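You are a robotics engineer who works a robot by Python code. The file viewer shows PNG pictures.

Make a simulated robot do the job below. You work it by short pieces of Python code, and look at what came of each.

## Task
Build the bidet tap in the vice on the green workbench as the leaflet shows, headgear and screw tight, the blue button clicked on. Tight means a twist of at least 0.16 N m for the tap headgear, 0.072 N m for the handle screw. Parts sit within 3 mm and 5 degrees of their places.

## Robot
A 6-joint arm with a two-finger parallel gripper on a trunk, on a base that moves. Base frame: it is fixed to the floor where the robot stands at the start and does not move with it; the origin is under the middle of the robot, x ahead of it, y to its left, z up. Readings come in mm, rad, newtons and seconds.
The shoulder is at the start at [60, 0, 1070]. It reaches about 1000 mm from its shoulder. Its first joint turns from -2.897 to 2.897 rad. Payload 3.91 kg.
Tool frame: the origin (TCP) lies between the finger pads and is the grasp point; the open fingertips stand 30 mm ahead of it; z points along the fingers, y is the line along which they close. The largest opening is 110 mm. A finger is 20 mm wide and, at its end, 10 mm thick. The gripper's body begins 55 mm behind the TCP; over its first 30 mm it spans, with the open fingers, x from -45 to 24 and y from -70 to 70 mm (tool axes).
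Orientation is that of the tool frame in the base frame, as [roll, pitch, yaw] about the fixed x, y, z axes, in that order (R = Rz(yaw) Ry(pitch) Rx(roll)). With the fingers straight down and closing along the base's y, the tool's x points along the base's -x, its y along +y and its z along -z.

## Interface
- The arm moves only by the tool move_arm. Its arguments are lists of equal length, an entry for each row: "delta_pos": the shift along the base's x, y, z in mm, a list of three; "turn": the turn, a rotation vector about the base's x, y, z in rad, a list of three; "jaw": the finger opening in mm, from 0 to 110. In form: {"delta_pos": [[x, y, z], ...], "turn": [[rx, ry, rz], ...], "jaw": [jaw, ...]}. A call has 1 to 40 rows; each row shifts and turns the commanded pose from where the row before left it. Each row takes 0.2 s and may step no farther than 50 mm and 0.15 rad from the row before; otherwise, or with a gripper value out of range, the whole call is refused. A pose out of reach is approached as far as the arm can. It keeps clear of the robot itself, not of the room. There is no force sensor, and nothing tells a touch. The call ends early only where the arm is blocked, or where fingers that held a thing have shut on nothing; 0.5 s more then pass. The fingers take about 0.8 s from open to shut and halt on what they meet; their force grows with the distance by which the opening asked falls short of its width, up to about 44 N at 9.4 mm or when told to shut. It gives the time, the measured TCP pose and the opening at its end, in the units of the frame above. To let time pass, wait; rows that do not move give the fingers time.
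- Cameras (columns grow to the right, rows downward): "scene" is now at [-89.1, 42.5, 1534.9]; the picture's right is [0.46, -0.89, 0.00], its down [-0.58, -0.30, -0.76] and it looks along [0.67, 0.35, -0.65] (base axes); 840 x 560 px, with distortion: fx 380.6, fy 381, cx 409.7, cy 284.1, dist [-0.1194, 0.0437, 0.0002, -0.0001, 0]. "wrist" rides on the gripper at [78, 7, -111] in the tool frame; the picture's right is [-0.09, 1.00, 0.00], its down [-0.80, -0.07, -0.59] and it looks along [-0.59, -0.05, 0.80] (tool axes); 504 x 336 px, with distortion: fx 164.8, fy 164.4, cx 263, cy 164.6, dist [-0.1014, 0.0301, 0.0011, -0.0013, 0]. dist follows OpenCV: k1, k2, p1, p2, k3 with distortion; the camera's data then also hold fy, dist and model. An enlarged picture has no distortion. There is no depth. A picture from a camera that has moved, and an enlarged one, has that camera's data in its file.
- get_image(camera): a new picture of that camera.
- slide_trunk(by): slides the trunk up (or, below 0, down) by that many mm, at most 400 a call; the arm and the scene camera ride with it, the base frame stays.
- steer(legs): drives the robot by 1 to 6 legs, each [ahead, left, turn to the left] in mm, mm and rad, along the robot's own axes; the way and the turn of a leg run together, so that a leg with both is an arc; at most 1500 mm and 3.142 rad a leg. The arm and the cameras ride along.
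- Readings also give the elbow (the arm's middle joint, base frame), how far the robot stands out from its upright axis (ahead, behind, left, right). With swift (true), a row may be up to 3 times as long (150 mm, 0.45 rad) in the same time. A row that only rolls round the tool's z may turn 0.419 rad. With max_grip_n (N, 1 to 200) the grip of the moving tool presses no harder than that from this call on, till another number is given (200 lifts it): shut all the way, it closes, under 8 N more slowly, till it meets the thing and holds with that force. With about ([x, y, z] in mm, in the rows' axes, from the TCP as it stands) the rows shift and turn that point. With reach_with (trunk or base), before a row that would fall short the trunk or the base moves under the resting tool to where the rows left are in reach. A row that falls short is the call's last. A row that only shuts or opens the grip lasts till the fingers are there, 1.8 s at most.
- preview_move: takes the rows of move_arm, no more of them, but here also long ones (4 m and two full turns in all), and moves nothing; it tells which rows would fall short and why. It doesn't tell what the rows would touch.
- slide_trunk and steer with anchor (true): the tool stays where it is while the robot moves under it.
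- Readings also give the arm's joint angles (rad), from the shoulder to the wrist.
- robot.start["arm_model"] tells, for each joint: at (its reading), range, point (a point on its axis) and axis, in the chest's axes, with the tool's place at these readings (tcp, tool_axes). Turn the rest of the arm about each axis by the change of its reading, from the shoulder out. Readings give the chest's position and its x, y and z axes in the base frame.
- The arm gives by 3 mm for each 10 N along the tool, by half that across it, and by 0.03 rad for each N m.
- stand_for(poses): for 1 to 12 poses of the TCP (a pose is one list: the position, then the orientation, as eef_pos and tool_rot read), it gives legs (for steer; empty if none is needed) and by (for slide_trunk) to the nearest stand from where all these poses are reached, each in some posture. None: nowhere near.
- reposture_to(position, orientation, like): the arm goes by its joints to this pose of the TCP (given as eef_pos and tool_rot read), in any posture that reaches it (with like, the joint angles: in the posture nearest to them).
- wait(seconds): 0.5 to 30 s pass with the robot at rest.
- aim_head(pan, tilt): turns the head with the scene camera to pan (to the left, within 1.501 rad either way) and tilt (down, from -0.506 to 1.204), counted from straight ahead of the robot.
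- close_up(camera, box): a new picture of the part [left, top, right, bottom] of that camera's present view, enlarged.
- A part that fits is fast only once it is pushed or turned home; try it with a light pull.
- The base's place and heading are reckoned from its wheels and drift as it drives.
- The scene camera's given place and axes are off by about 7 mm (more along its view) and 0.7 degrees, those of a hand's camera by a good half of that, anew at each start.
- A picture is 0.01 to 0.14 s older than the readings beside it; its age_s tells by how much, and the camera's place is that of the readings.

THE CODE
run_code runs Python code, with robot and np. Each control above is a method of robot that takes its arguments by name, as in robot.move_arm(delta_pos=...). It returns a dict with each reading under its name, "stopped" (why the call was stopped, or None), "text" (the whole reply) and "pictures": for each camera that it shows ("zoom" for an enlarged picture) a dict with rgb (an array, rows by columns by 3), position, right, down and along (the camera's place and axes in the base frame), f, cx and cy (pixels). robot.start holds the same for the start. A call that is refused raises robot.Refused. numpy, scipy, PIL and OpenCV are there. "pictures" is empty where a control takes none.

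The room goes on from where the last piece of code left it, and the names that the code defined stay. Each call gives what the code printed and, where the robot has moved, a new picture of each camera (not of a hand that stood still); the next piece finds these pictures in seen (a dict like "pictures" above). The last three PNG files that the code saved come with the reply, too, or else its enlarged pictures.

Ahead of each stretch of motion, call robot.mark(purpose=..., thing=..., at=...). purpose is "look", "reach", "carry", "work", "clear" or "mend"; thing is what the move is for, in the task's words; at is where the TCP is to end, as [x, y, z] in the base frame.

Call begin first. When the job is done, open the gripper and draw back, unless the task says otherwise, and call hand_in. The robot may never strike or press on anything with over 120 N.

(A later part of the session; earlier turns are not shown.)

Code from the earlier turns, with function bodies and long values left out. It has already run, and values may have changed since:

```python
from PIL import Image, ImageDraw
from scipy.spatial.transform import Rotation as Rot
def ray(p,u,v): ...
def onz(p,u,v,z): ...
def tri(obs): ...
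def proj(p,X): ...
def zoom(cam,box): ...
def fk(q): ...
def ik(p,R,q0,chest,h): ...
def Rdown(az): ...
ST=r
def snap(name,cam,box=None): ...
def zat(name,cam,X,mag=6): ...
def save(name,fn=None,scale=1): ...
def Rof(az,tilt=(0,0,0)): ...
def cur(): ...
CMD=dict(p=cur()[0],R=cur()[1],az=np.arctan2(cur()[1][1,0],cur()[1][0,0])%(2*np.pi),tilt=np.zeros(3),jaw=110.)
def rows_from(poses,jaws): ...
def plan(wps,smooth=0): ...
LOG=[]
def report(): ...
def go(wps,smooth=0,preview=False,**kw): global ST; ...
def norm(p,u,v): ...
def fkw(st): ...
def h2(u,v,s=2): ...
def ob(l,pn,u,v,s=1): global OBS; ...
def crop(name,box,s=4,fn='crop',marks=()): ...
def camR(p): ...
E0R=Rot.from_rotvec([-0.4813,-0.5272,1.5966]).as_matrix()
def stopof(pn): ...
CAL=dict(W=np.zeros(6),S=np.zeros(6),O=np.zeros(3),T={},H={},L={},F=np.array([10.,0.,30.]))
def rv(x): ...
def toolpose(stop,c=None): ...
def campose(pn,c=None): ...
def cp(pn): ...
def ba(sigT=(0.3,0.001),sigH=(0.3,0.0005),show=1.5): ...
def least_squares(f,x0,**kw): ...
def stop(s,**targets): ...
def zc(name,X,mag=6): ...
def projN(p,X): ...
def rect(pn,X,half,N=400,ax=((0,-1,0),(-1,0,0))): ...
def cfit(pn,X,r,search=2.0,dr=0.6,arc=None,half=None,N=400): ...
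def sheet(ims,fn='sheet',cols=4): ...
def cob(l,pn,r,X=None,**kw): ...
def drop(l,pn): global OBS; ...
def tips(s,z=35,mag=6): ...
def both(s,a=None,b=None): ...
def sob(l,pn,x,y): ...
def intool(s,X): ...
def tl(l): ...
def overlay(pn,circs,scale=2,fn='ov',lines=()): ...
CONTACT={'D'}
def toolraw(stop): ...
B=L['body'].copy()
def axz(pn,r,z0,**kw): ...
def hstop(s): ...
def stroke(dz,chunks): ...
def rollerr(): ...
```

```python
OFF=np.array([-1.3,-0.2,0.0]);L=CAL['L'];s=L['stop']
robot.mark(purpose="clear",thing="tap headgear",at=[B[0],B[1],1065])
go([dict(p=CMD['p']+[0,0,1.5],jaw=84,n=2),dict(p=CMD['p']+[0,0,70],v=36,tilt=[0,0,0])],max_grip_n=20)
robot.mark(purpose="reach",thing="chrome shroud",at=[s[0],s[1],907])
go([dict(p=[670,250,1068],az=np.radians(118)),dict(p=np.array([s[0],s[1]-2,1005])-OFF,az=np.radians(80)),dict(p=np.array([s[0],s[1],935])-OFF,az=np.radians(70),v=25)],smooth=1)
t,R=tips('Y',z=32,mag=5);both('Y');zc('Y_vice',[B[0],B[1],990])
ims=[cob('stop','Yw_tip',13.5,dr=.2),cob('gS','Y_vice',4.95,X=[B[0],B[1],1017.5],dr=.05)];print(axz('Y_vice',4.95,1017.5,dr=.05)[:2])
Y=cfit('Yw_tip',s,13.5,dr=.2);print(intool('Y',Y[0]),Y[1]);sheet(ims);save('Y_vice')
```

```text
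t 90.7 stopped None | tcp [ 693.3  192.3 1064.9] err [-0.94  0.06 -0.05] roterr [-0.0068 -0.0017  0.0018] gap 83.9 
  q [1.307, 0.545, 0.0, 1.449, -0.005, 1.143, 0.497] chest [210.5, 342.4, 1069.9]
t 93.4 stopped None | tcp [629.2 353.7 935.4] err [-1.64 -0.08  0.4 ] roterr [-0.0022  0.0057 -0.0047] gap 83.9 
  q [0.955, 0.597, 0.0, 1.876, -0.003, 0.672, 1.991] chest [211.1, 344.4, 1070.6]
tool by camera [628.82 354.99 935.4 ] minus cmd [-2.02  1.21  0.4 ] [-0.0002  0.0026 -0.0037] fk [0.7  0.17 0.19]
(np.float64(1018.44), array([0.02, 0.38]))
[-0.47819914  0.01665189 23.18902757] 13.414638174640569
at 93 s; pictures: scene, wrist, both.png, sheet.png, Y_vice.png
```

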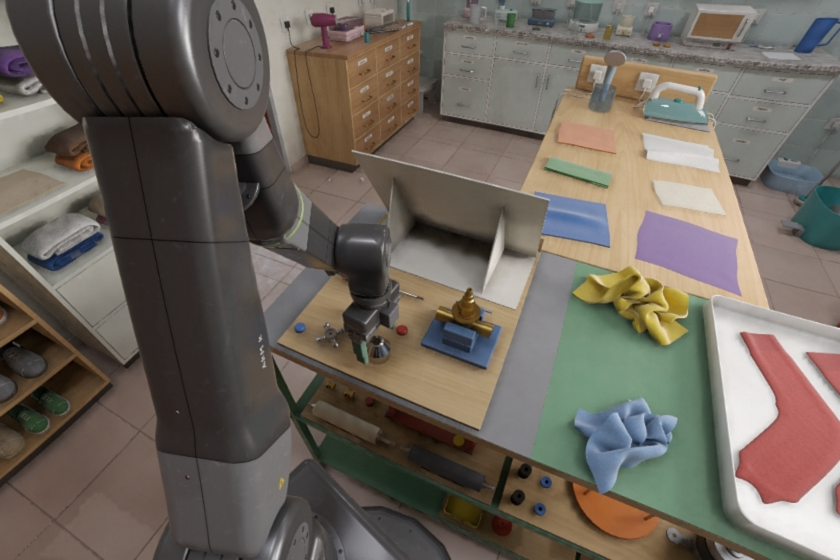

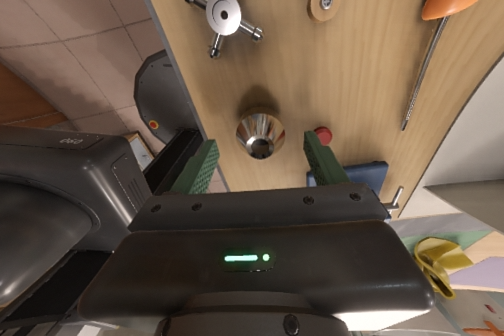

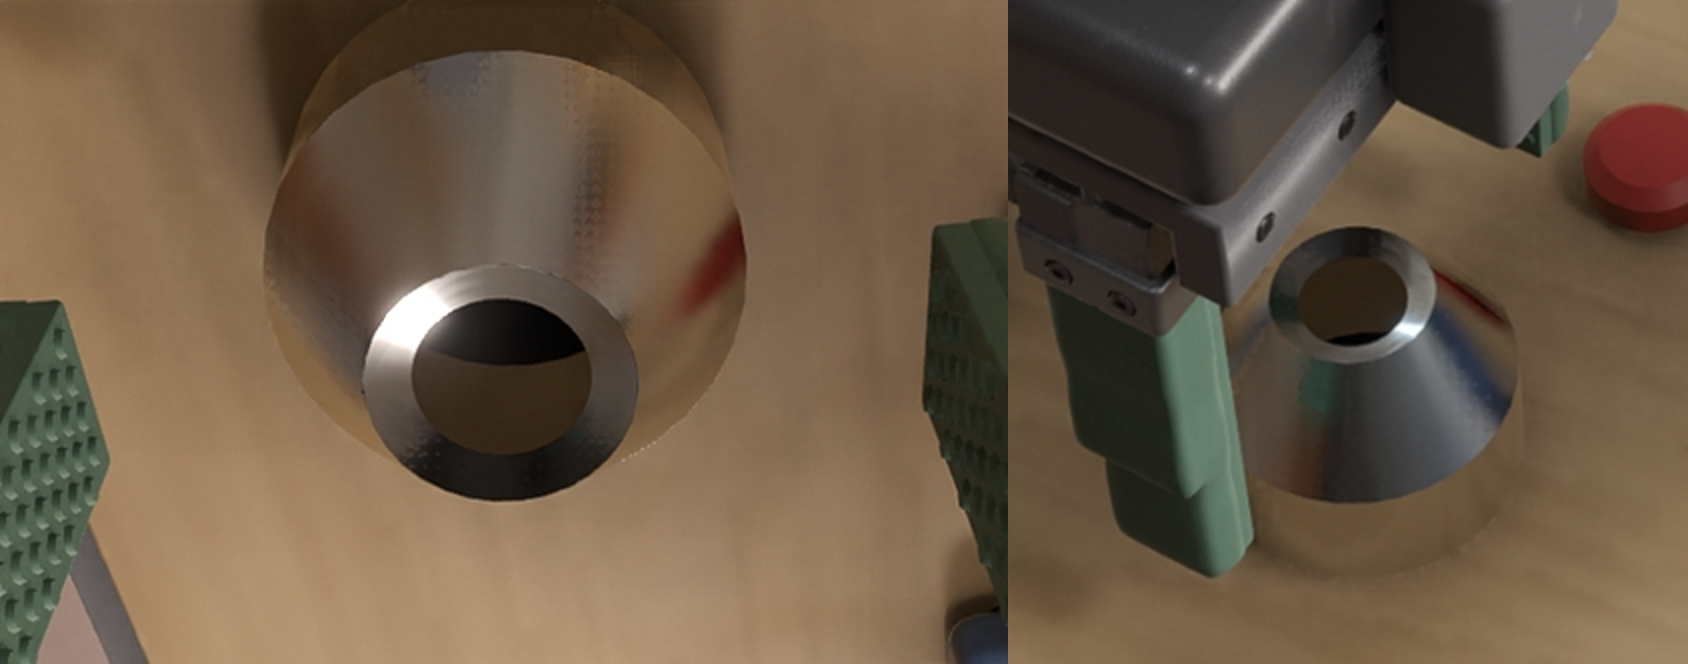

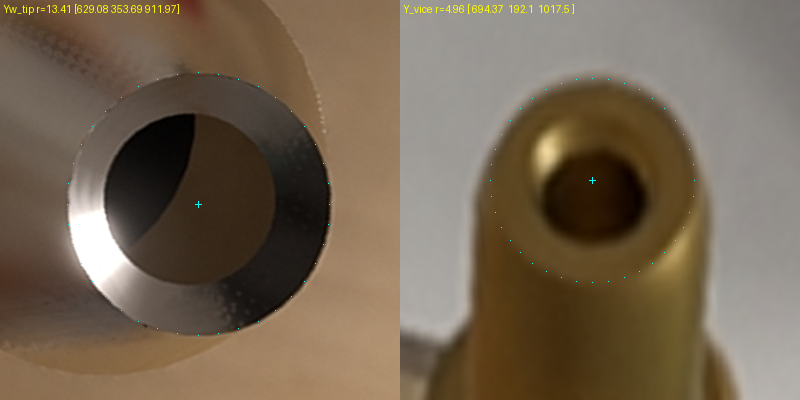

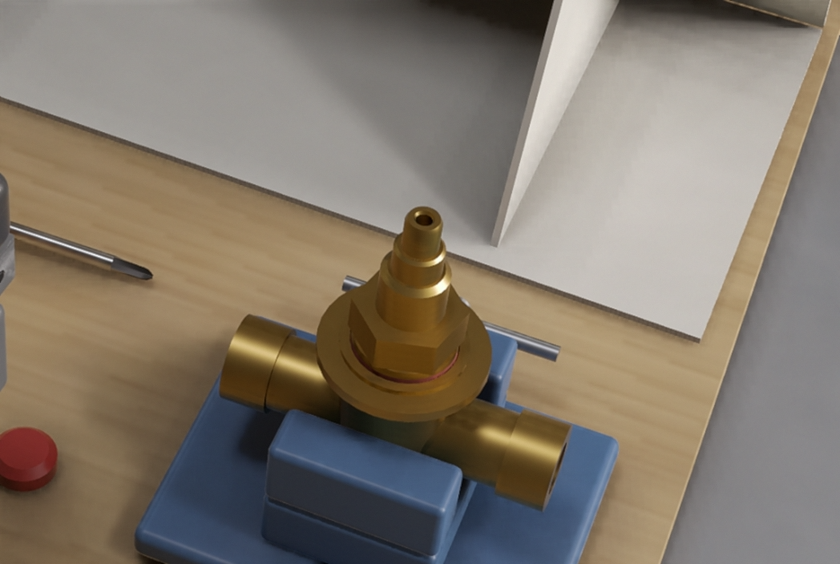

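```python
snap('Yw_sdtip','wrist',[365,90,449,146]);zc('Yw_handle',L['htop']-[0,0,8],4);zc('Yw_screw',L['screw'])
d=R@[-.4,0,0];d[2]=-28
go(dict(p=CMD['p']+d,jaw=66,v=14))
go(dict(jaw=0));assert 48<ST['finger_gap']<56
robot.mark(purpose="carry",thing="chrome shroud",at=[B[0],B[1],995])
p0=CMD['p'].copy()
go([dict(p=p0+[0,0,45],v=25),dict(p=[655,290,1060],az=np.radians(50)),dict(p=np.array([B[0],B[1],1078])-OFF,az=np.radians(30),v=36),dict(p=np.array([B[0],B[1],1050])-OFF,v=10),dict(p=np.array([B[0],B[1],1017])-OFF,v=12)],smooth=1)
t,R=tips('Z',z=22,mag=4.5);both('Z');zc('Zw_fl',B+R[:,0]*12,5)
ims=[cob('sZ','Zw_tip',13.45,X=t+R@[0,0,-5],dr=.15),cob('sZ','Z_tip',13.45,X=t+R@[0,0,-5],dr=.1),cob('gS','Zw_tip',2.95,X=[B[0],B[1],1018],dr=.3,search=1.5)]
sheet(ims);print(tl('sZ'),tl('gS'))
```

```text
t 94.4 stopped None | tcp [628.4 354.9 907.1] err [-2.3  1.5  0.1] roterr [-0.0021  0.0088 -0.0047] gap 67.8 
  q [0.956, 0.663, 0.0, 1.887, -0.002, 0.599, 1.988] chest [211.1, 344.4, 1070.6]
t 95.8 stopped None | tcp [628.6 355.  907.1] err [-2.1  1.6  0.1] roterr [ 0.0006  0.0047 -0.0037] gap 52.1 
  q [0.958, 0.663, 0.0, 1.887, 0.002, 0.595, 1.986] chest [211.1, 344.4, 1070.6]
t 99.2 stopped None | tcp [ 693.5  192.3 1018.4] err [-1.26  0.33  1.4 ] roterr [ 0.0038  0.0045 -0.0006] gap 52.1 
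  q [1.309, 0.614, 0.0, 1.492, 0.0, 1.04, 2.33] chest [210.6, 342.8, 1069.4]
tool by camera [ 694.13  192.77 1017.37] minus cmd [-0.62  0.8   0.37] [0.0012 0.0058 0.0005] fk [-0.9  -0.81 -0.11]
(array([ 694.11403192,  192.22608235, 1022.33392186]), [0.2, 0.2]) (array([ 693.22269916,  192.2791161 , 1018.66139457]), [0.12, 0.12])
at 99 s; pictures: scene, wrist, both.png, sheet.png
```

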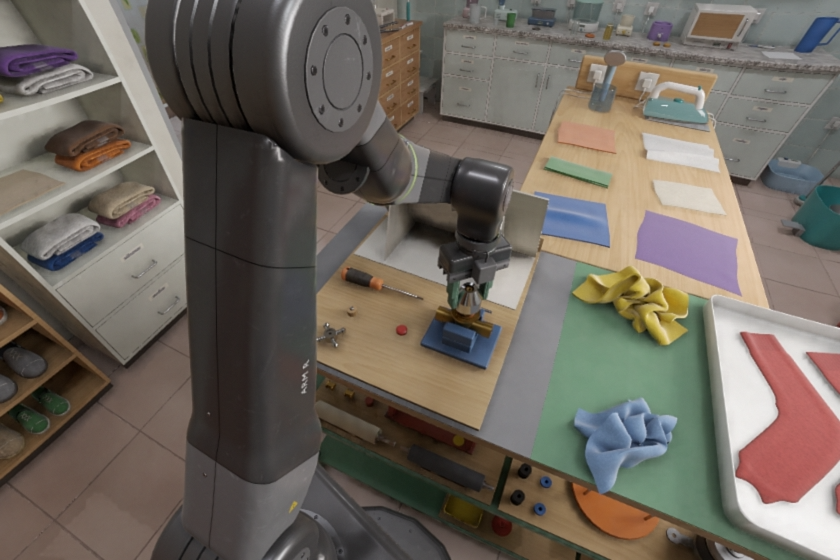

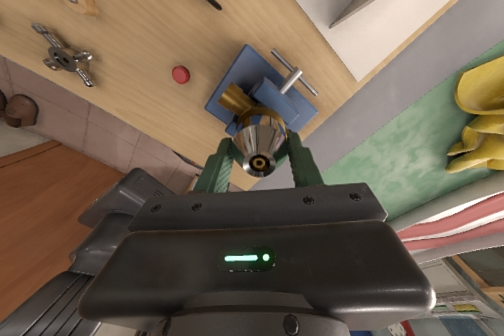

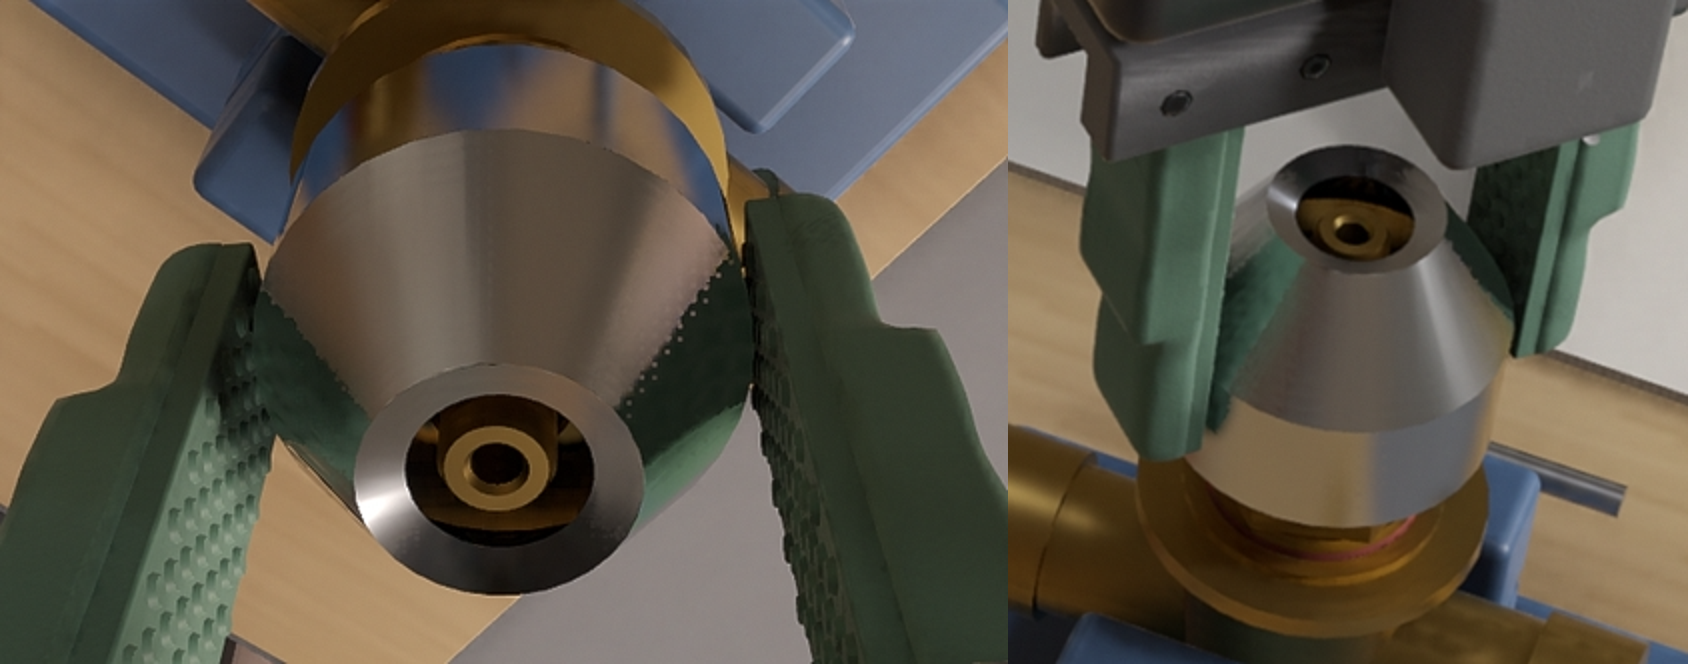

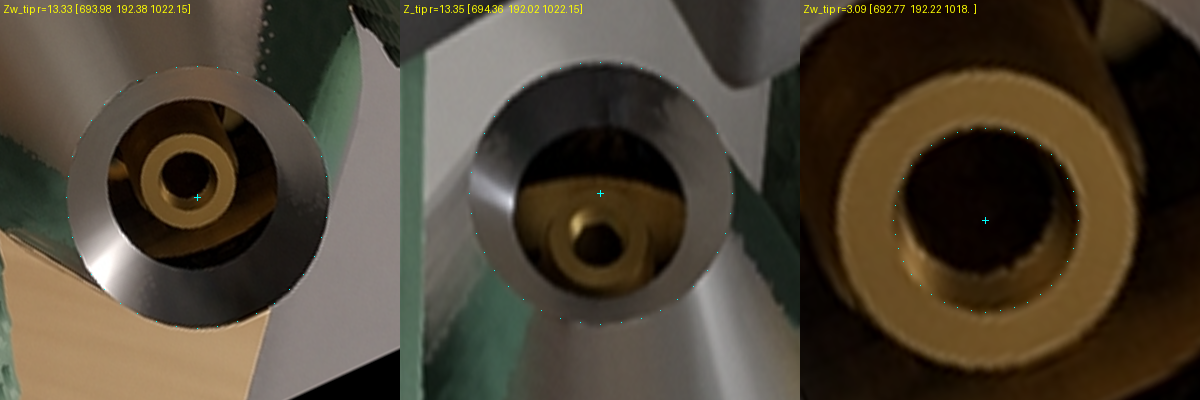

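```python
p0=CMD['p']+[-.7,0,0]
go([dict(p=p0+[0,0,-4]),dict(p=p0+[0,0,-20],v=5)])
robot.mark(purpose="work",thing="chrome shroud",at=[B[0],B[1],995.5])
go(dict(p=p0+[0,0,-25.5],n=3))
CONTACT.add('a');t,R=tips('a',z=22,mag=4.5);both('a')
ims=[cob('sa','aw_tip',13.4,X=t+R@[0,0,-5],dr=.15),cob('sa','a_tip',13.4,X=t+R@[0,0,-5],dr=.1)]
sheet(ims);print(tl('sa'))
```

```text
t 100.5 stopped None | tcp [691.8 192.  997.8] err [-2.26  0.03  0.8 ] roterr [ 0.0038  0.0045 -0.0006] gap 52.1 
  q [1.311, 0.644, 0.0, 1.513, 0.0, 0.99, 2.328] chest [210.6, 342.9, 1069.4]
t 101.3 stopped None | tcp [692.  192.2 997.7] err [-2.06  0.23  6.2 ] roterr [-0.0005  0.002  -0.0006] gap 52.1 
  q [1.311, 0.646, 0.0, 1.511, 0.0, 0.986, 2.33] chest [210.5, 343.4, 1070.3]
tool by camera [694.08 192.66 997.09] minus cmd [0.02 0.69 5.59] [ 0.0006  0.0015 -0.0002] fk [-0.6  -1.21  0.43]
(array([ 693.97489108,  192.43814909, 1001.65681683]), [0.27, 0.27])
at 101 s; pictures: scene, wrist, both.png, sheet.png
```

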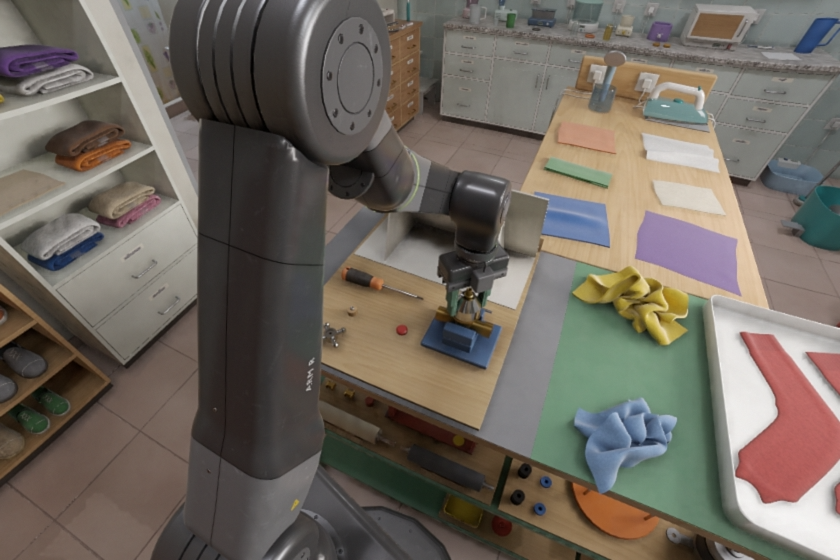

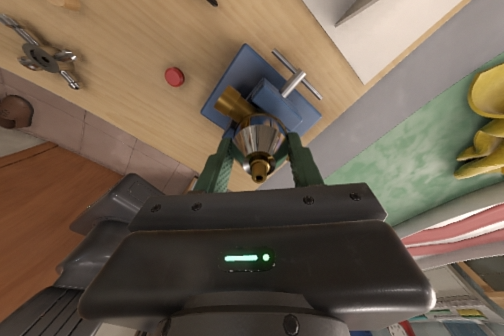

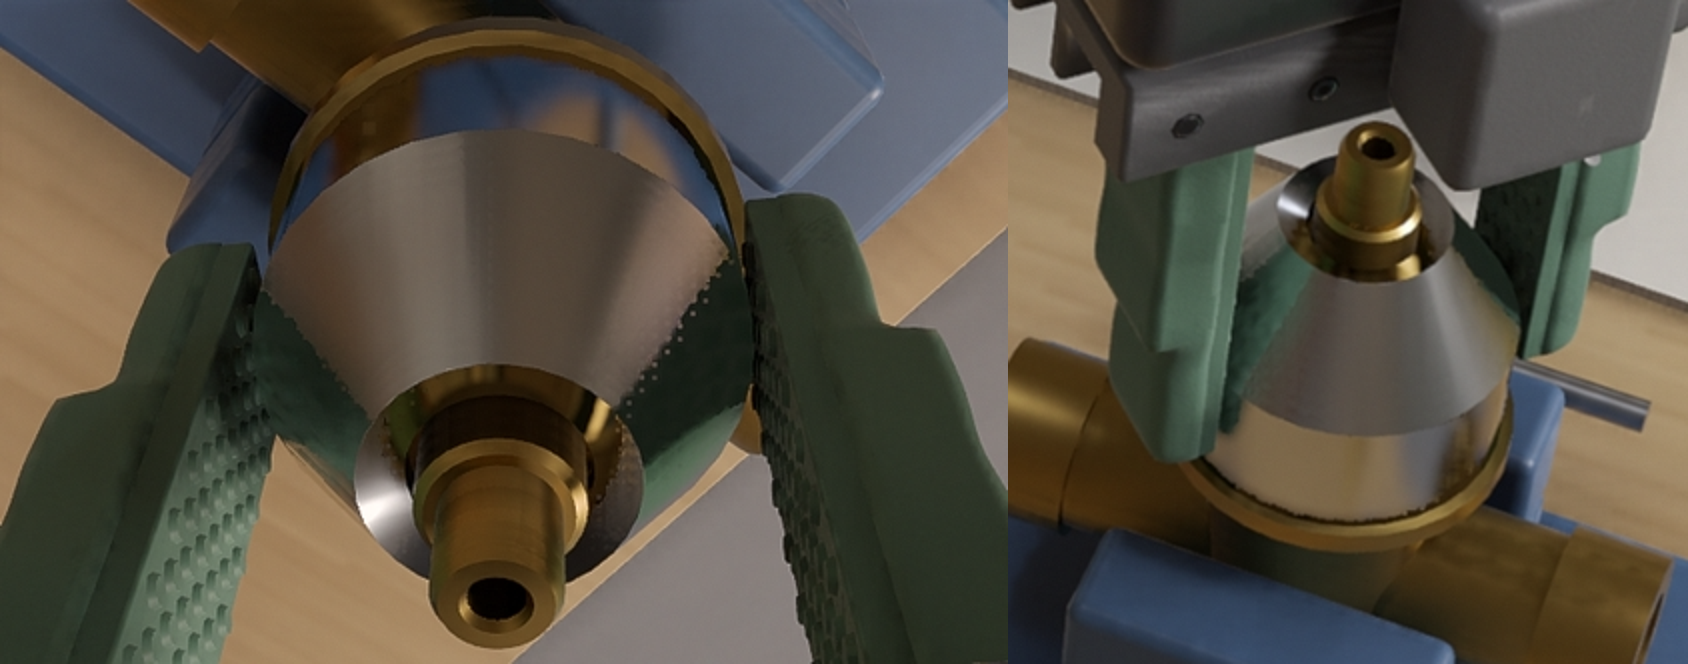

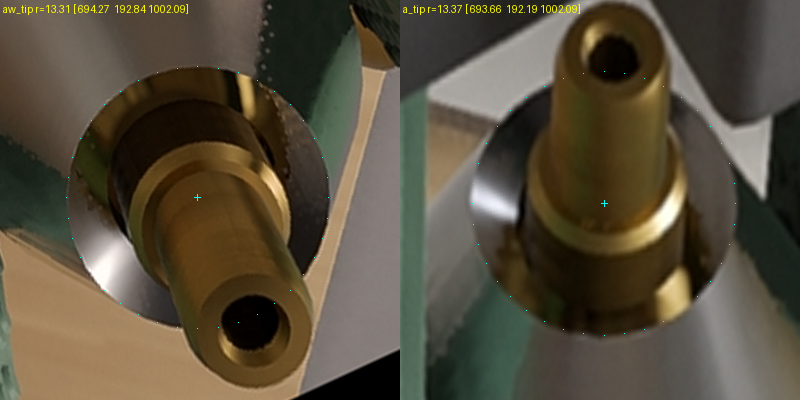

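```python
go(dict(p=CMD['p']+[0,0,7.2],n=3))
CONTACT.add('b');t,R=tips('b',z=22,mag=4.5);both('b')
ims=[cob('sb','bw_tip',13.4,X=t+R@[0,0,-5],dr=.15),cob('sb','b_tip',13.4,X=t+R@[0,0,-5],dr=.1)]
print(tl('sb'))
for s in 'ab':
    print(s,intool(s,cfit(s+'w_tip',toolpose(s)[0]+toolpose(s)[1]@[0,0,-21.3],3.05,dr=.1,search=1.5)[0]))
```

```text
t 102.4 stopped None | tcp [692.  192.6 998.7] err [-2.06  0.63  0.  ] roterr [ 0.0025  0.0049 -0.0006] gap 52.1 
  q [1.311, 0.641, 0.0, 1.511, 0.0, 0.993, 2.328] chest [211.0, 342.9, 1070.4]
tool by camera [693.55 193.28 998.84] minus cmd [-0.51  1.31  0.14] [0.003  0.0047 0.0004] fk [-0.64 -2.06  0.87]
(array([ 693.49434159,  192.81109524, 1003.49842081]), [0.53, 0.53])
a [  0.12145896   0.01551099 -21.30014423]
b [  1.780145     0.46327862 -21.30686298]
at 102 s; pictures: scene, wrist, both.png
```

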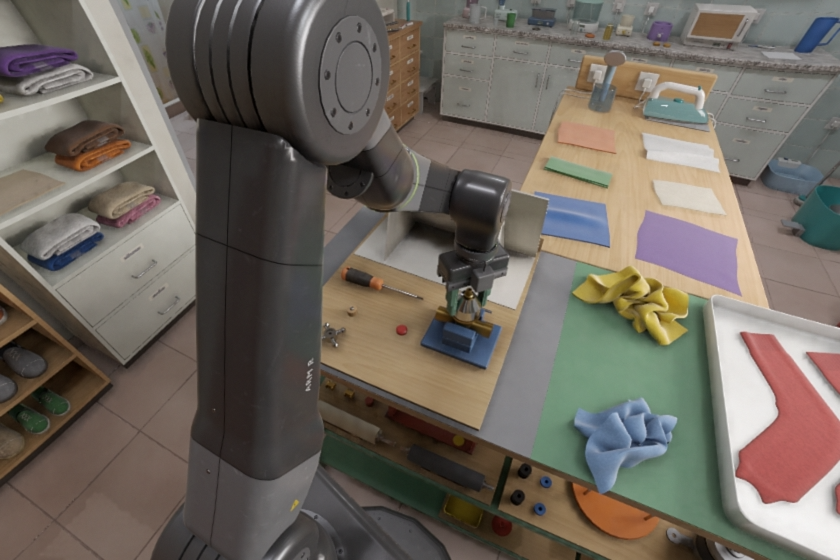

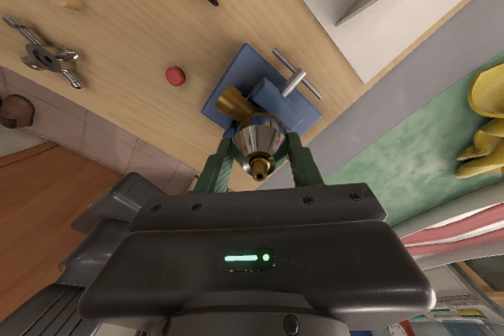

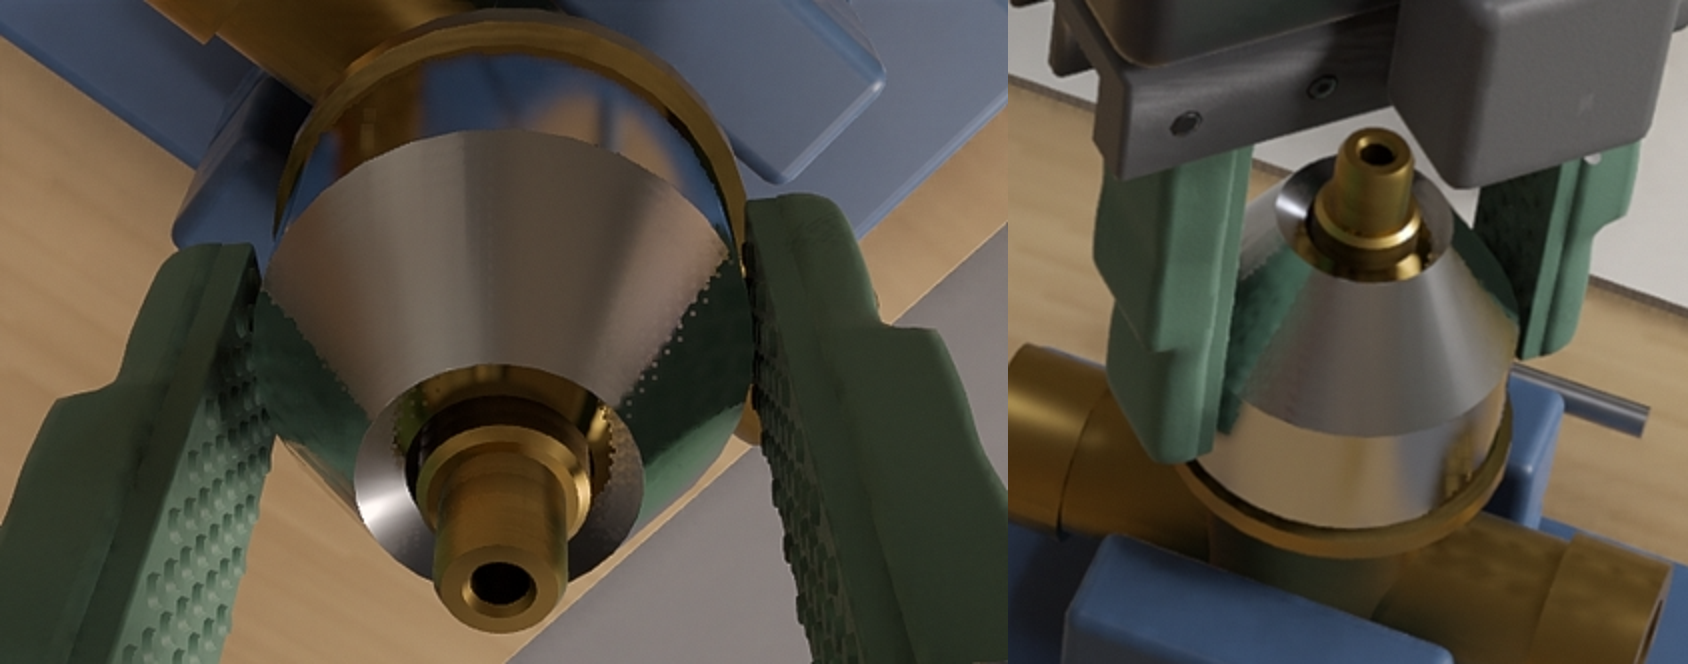

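```python
go(dict(p=CMD['p']+[0,-.3,-8.5],n=3))
robot.mark(purpose="clear",thing="chrome shroud",at=[B[0],B[1],1062])
go([dict(p=CMD['p']+[0,0,6],n=2),dict(jaw=72,n=3),dict(p=CMD['p']+[0,0,72],v=34)])
t,R=tips('c',z=70,mag=5);both('c');zc('cw_top',[B[0],B[1],1018])
cob('gS','cw_top',3.05,X=[B[0],B[1],1018.3],dr=.1,search=1.5);cob('gS','c_tip',4.95,X=[B[0],B[1],1018.3],dr=.05,search=1.2)
cob('sc','cw_top',13.4,X=[B[0],B[1],1001.5],dr=.15);cob('sc','c_tip',13.4,X=[B[0],B[1],1001.5],dr=.1);print(tl('gS'),tl('sc'))
def rgrid(pn,X,half,azd,N=700,step=5):
    a=np.radians(azd);e1=np.array([np.sin(a),-np.cos(a),0]);e2=-np.array([np.cos(a),np.sin(a),0])
    I=Image.fromarray(rect(pn,X,half,N,(e1,e2))).convert('RGBA');O=Image.new('RGBA',I.size,(0,0,0,0));d=ImageDraw.Draw(O);k=(N-1)/2/half
    for g in np.arange(-(half//step)*step,half+.01,step):
        c=(N-1)/2+g*k;col=(0,255,255,150 if g==0 else 55);d.line([c,0,c,N],fill=col);d.line([0,c,N,c],fill=col)
    d.text((3,3),f'{pn} {k:.2f}px/mm up=az{azd}',fill=(255,255,0,255));return Image.alpha_composite(I,O).convert('RGB')
h=L['htop']
sheet([rgrid('Kw_handle',h-[0,0,8.5],40,36),rgrid('Bw_left',h-[0,0,8.5],40,36),rgrid('A_vice',[B[0],B[1],880],90,-15,step=10),rgrid('Cw_body',[B[0],B[1],925],70,-15,step=10)],cols=2)
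```

```text
t 103.1 stopped None | tcp [692.5 192.1 996.9] err [-1.56  0.43  6.7 ] roterr [ 0.0017  0.0022 -0.0006] gap 52.1 
  q [1.311, 0.646, 0.0, 1.511, 0.0, 0.988, 2.328] chest [210.2, 343.0, 1070.6]
t 105.4 stopped None | tcp [ 692.1  190.9 1064.6] err [-1.96 -0.77  2.4 ] roterr [ 0.0017  0.0022 -0.0006] gap 72.0 
  q [1.311, 0.55, 0.0, 1.442, 0.0, 1.152, 2.328] chest [210.3, 344.3, 1068.9]
tool by camera [ 694.07  192.67 1063.89] minus cmd [0.01 1.01 1.69] [ 0.0009  0.0031 -0.0015] fk [-1.86 -0.07 -0.77]
(array([ 693.47012902,  192.18450719, 1018.48778046]), [0.05, 0.37, 0.34, 0.06]) (array([ 693.81059923,  192.04185747, 1001.95796182]), [0.0, 0.0])
at 105 s; pictures: scene, wrist, both.png, sheet.png
```

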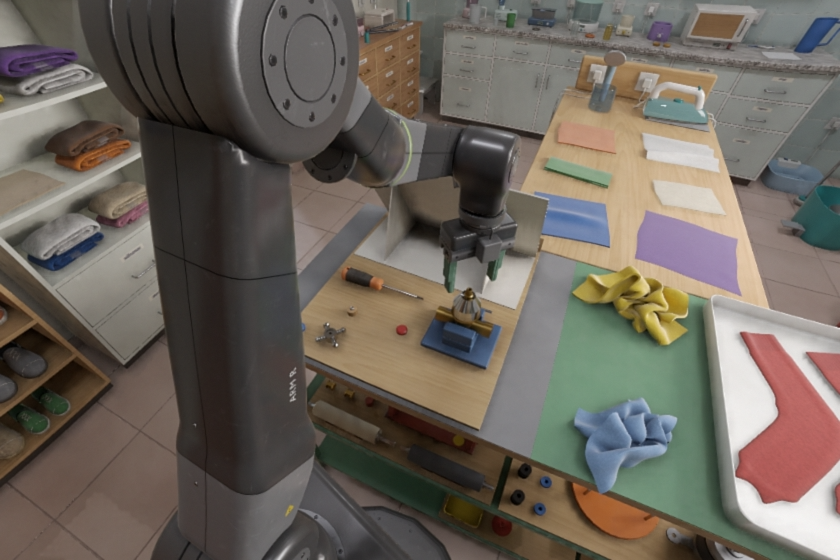

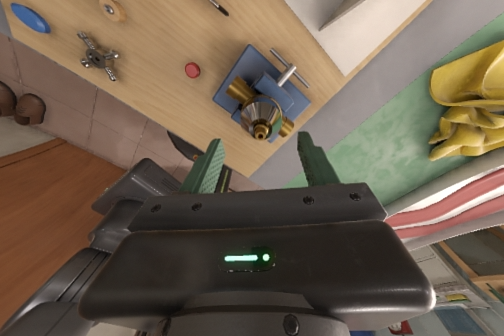

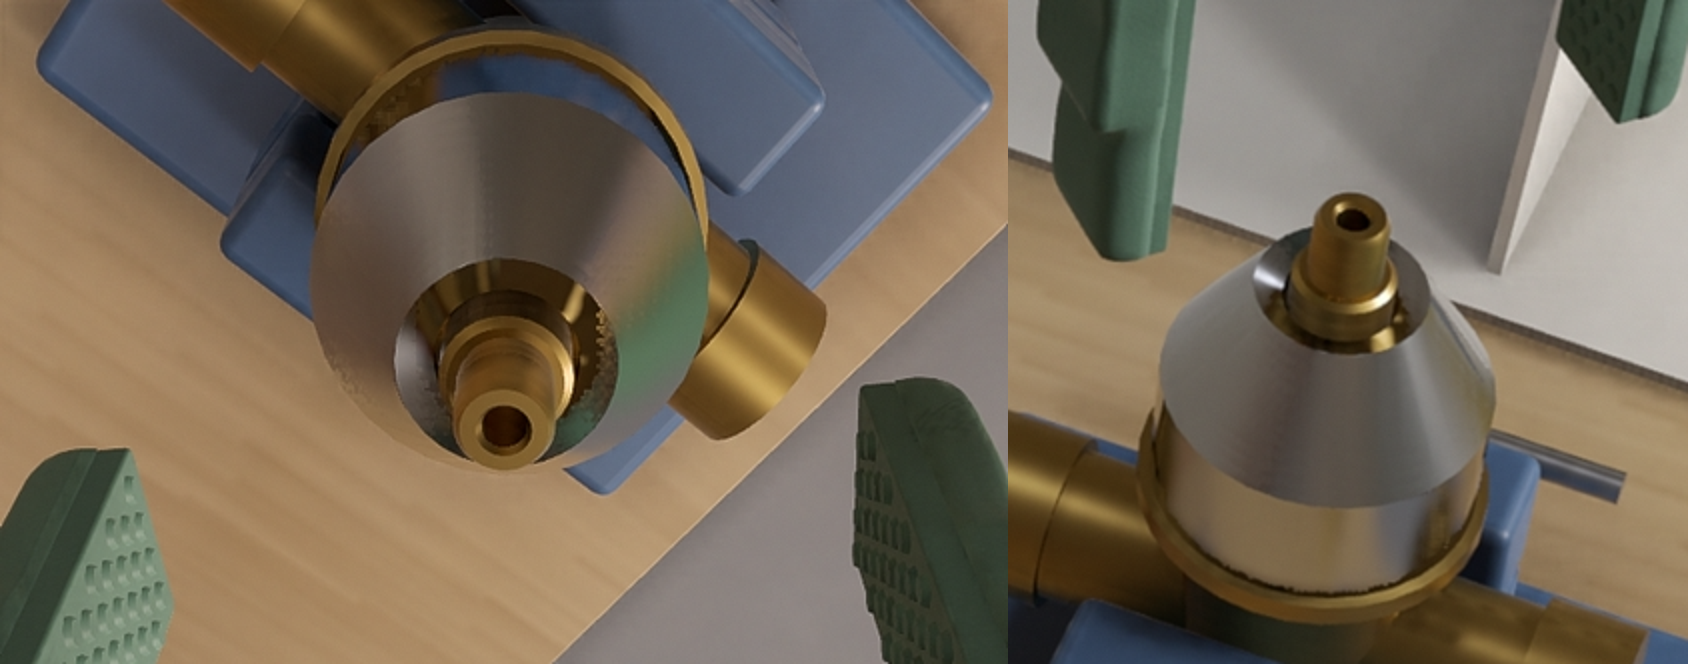

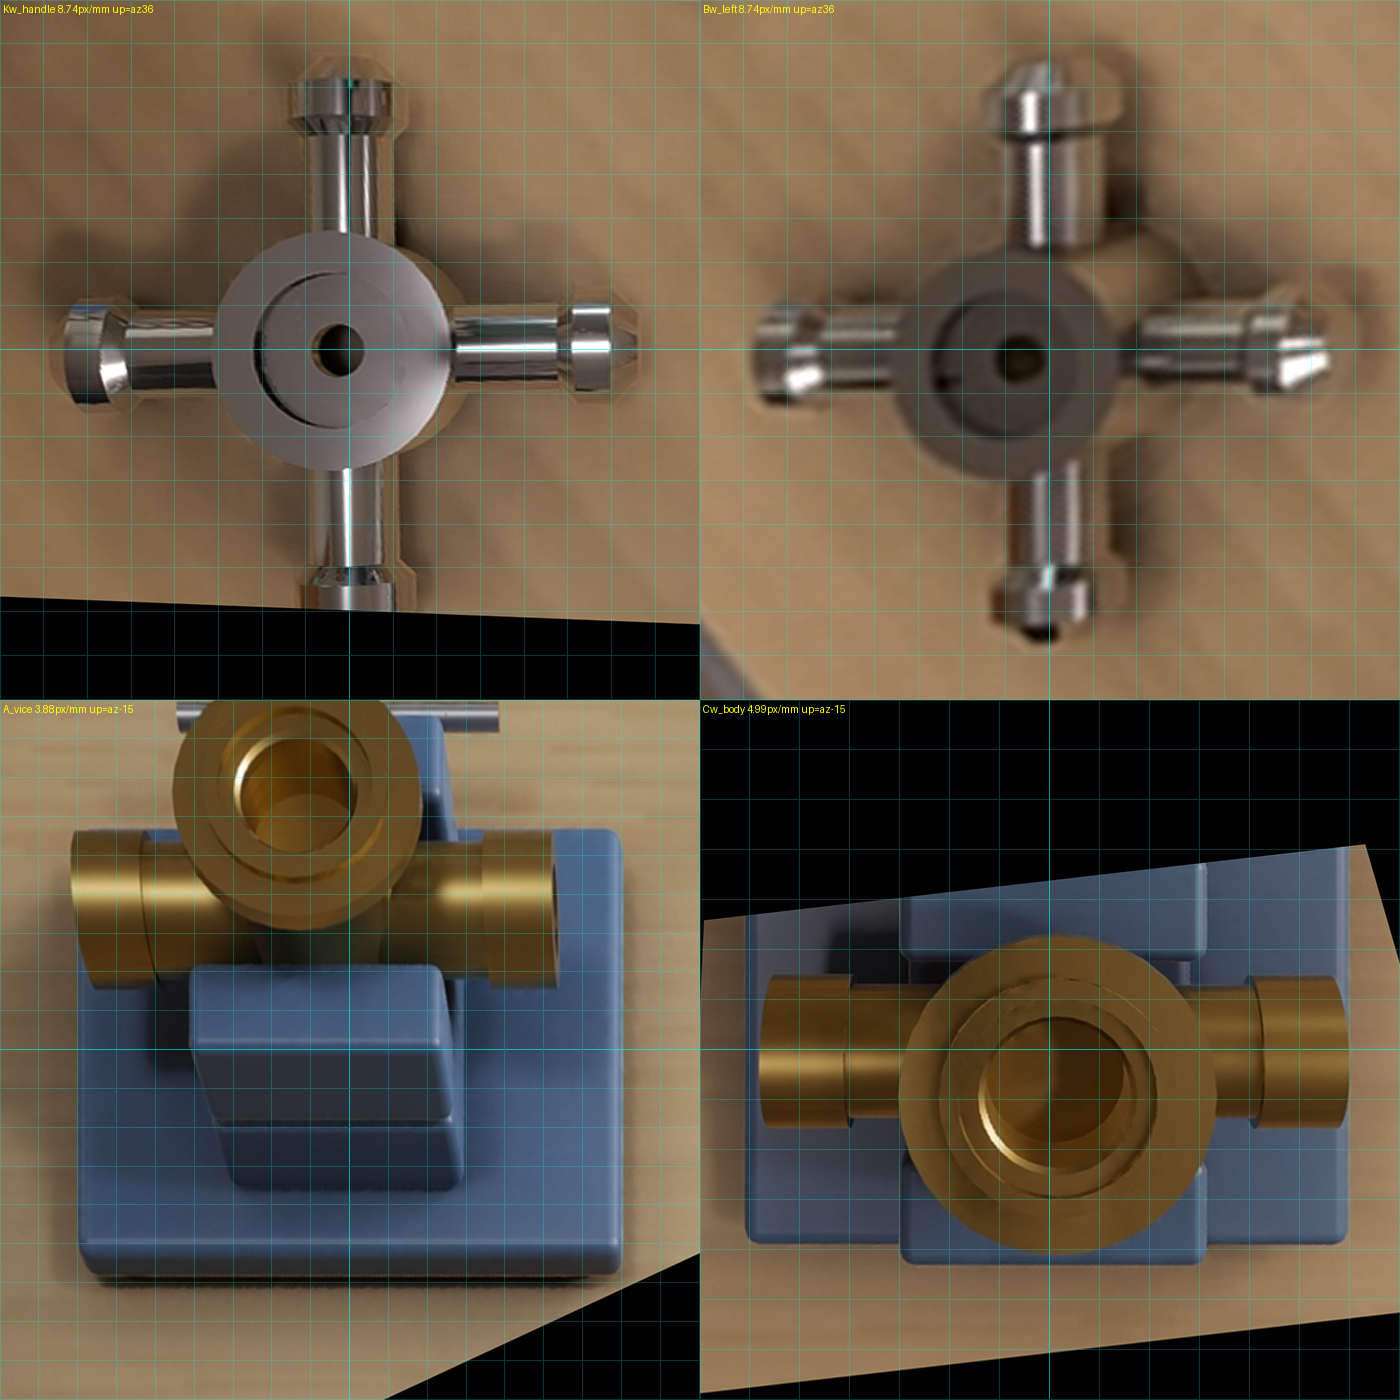

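```python
OFF=np.array([-1.2,0.3,0.2])
robot.mark(purpose="reach",thing="cross handle",at=[h[0],h[1],903])
go([dict(p=[684,250,1055],az=np.radians(42),jaw=52),dict(p=np.array([h[0],h[1]-4,965])-OFF,az=np.radians(80)),dict(p=np.array([h[0],h[1],923])-OFF,az=np.radians(81.7),v=21)],smooth=1)
t,R=tips('d',z=40,mag=4);both('d')
Y=cfit('dw_tip',h,13,dr=.2);print(intool('d',Y[0]),Y[1]);cob('htop','dw_tip',13,dr=.2)
sheet([rgrid('dw_tip',[t[0],t[1],878.5],40,36.7)])
```

```text
t 108.0 stopped None | tcp [649.9 458.5 922.8] err [-0.87  0.91  0.  ] roterr [-0.0017  0.0019 -0.0029] gap 51.7 
  q [0.709, 0.654, 0.0, 1.813, -0.003, 0.675, 2.033] chest [211.3, 343.7, 1069.5]
tool by camera [649.79 458.36 923.12] minus cmd [-0.98  0.76  0.32] [-0.0028  0.0007  0.0001] fk [ 0.9  -1.09  0.45]
[ 0.70475473 -0.55023067 36.14473813] 12.943053020280914
at 108 s; pictures: scene, wrist, both.png, sheet.png
```

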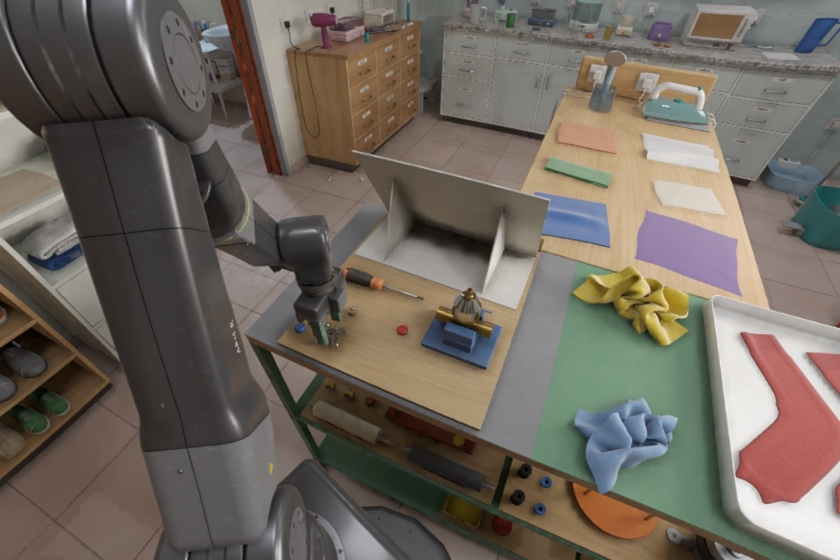

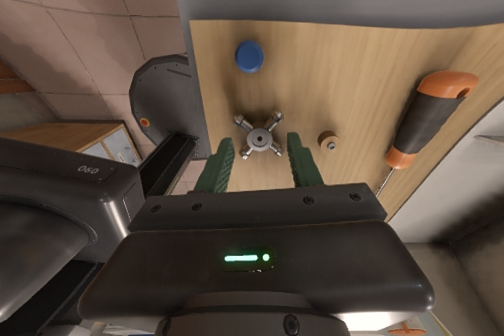

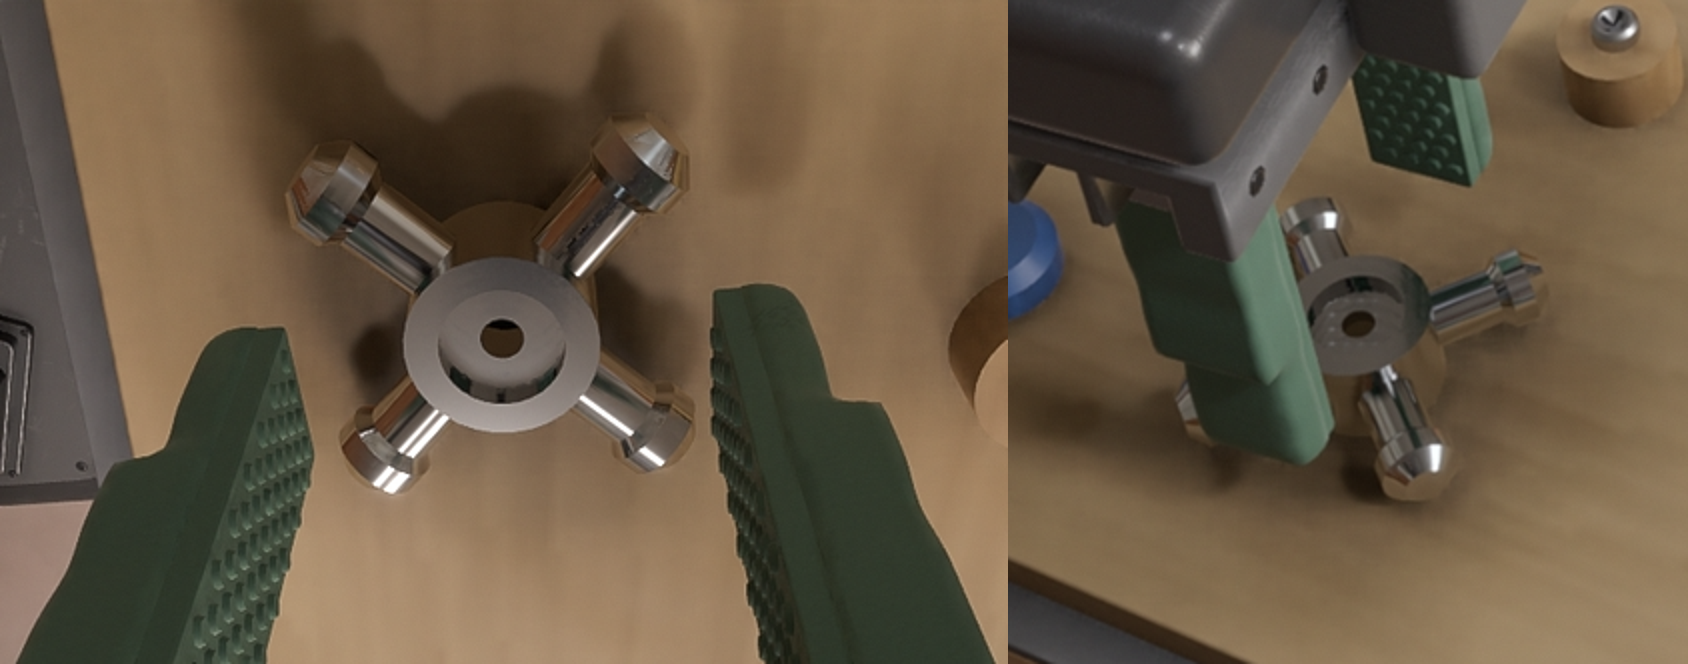

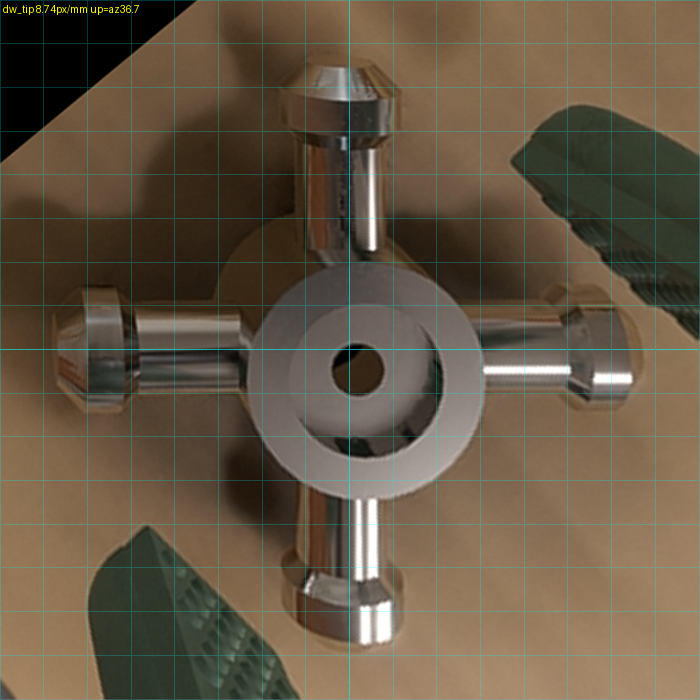

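```python
snap('dw_sd','wrist',[350,60,504,200]);zc('dw_screw',L['screw']);zc('dw_blue',L['blue']);cob('blue','dw_blue',9.02,dr=.15);cob('holder','dw_screw',11,dr=.15)
d=R@[.6,-.55,0];d[2]=-19.5
go(dict(p=CMD['p']+d,v=10))
go(dict(jaw=0),max_grip_n=25);assert 25<ST['finger_gap']<40
robot.mark(purpose="carry",thing="cross handle",at=[B[0],B[1],1040])
G=np.array([693.5,192.0,1018.4]);p0=CMD['p'].copy()
go([dict(p=p0+[0,0,45],v=25),dict(p=[678,290,1062],az=np.radians(48)),dict(p=np.array([G[0],G[1],1076])-OFF,az=np.radians(30),v=36),dict(p=np.array([G[0],G[1],1056])-OFF,v=10)],smooth=1)
t,R=tips('e',z=30,mag=5);both('e');zc('ew_fl',B+R[:,0]*12,5)
ims=[cob('he','ew_tip',13,X=t+R@[0,0,16.5],dr=.15),cob('he','e_tip',13,X=t+R@[0,0,16.5],dr=.1)]
ims+=[cfit('cw_tip',[G[0],G[1],979],26,dr=.2)[2],cfit('ew_fl',[G[0],G[1],979],26,dr=.2,arc=[(50,190)])[2],cfit('c_tip',[G[0],G[1],979],26,dr=.2,arc=[(180,360)])[2],cfit('e_tip',[G[0],G[1],979],26,dr=.2,arc=[(180,360)])[2]]
sheet(ims,cols=3);print(tl('he'),intool('e',tl('he')[0]))
```

```text
t 108.8 stopped None | tcp [648.9 460.8 904.1] err [-1.42  2.53  0.8 ] roterr [ 0.0002  0.0016 -0.0039] gap 51.7 
  q [0.705, 0.698, 0.0, 1.82, -0.003, 0.623, 2.037] chest [211.3, 343.7, 1069.5]
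t 111.3 stopped None | tcp [648.6 459.2 902.4] err [-1.72  0.93 -0.9 ] roterr [-0.0019  0.0079 -0.0029] gap 32.8 
  q [0.707, 0.7, 0.0, 1.819, 0.0, 0.63, 2.032] chest [211.3, 343.7, 1069.5]
t 114.7 stopped None | tcp [ 694.6  191.8 1056.7] err [-0.1  0.1  0.9] roterr [-0.0018  0.0082  0.0044] gap 32.5 
  q [1.309, 0.562, 0.0, 1.445, -0.003, 1.14, 2.328] chest [211.0, 343.5, 1069.5]
tool by camera [ 695.64  191.38 1058.04] minus cmd [ 0.94 -0.32  2.24] [-0.0034  0.0074  0.0031] fk [-1.31  0.45 -1.02]
(array([ 694.80628506,  191.66030746, 1040.96189456]), [0.36, 0.36]) [ 0.39316112  0.31321045 15.85123765]
at 115 s; pictures: scene, wrist, both.png, sheet.png
```

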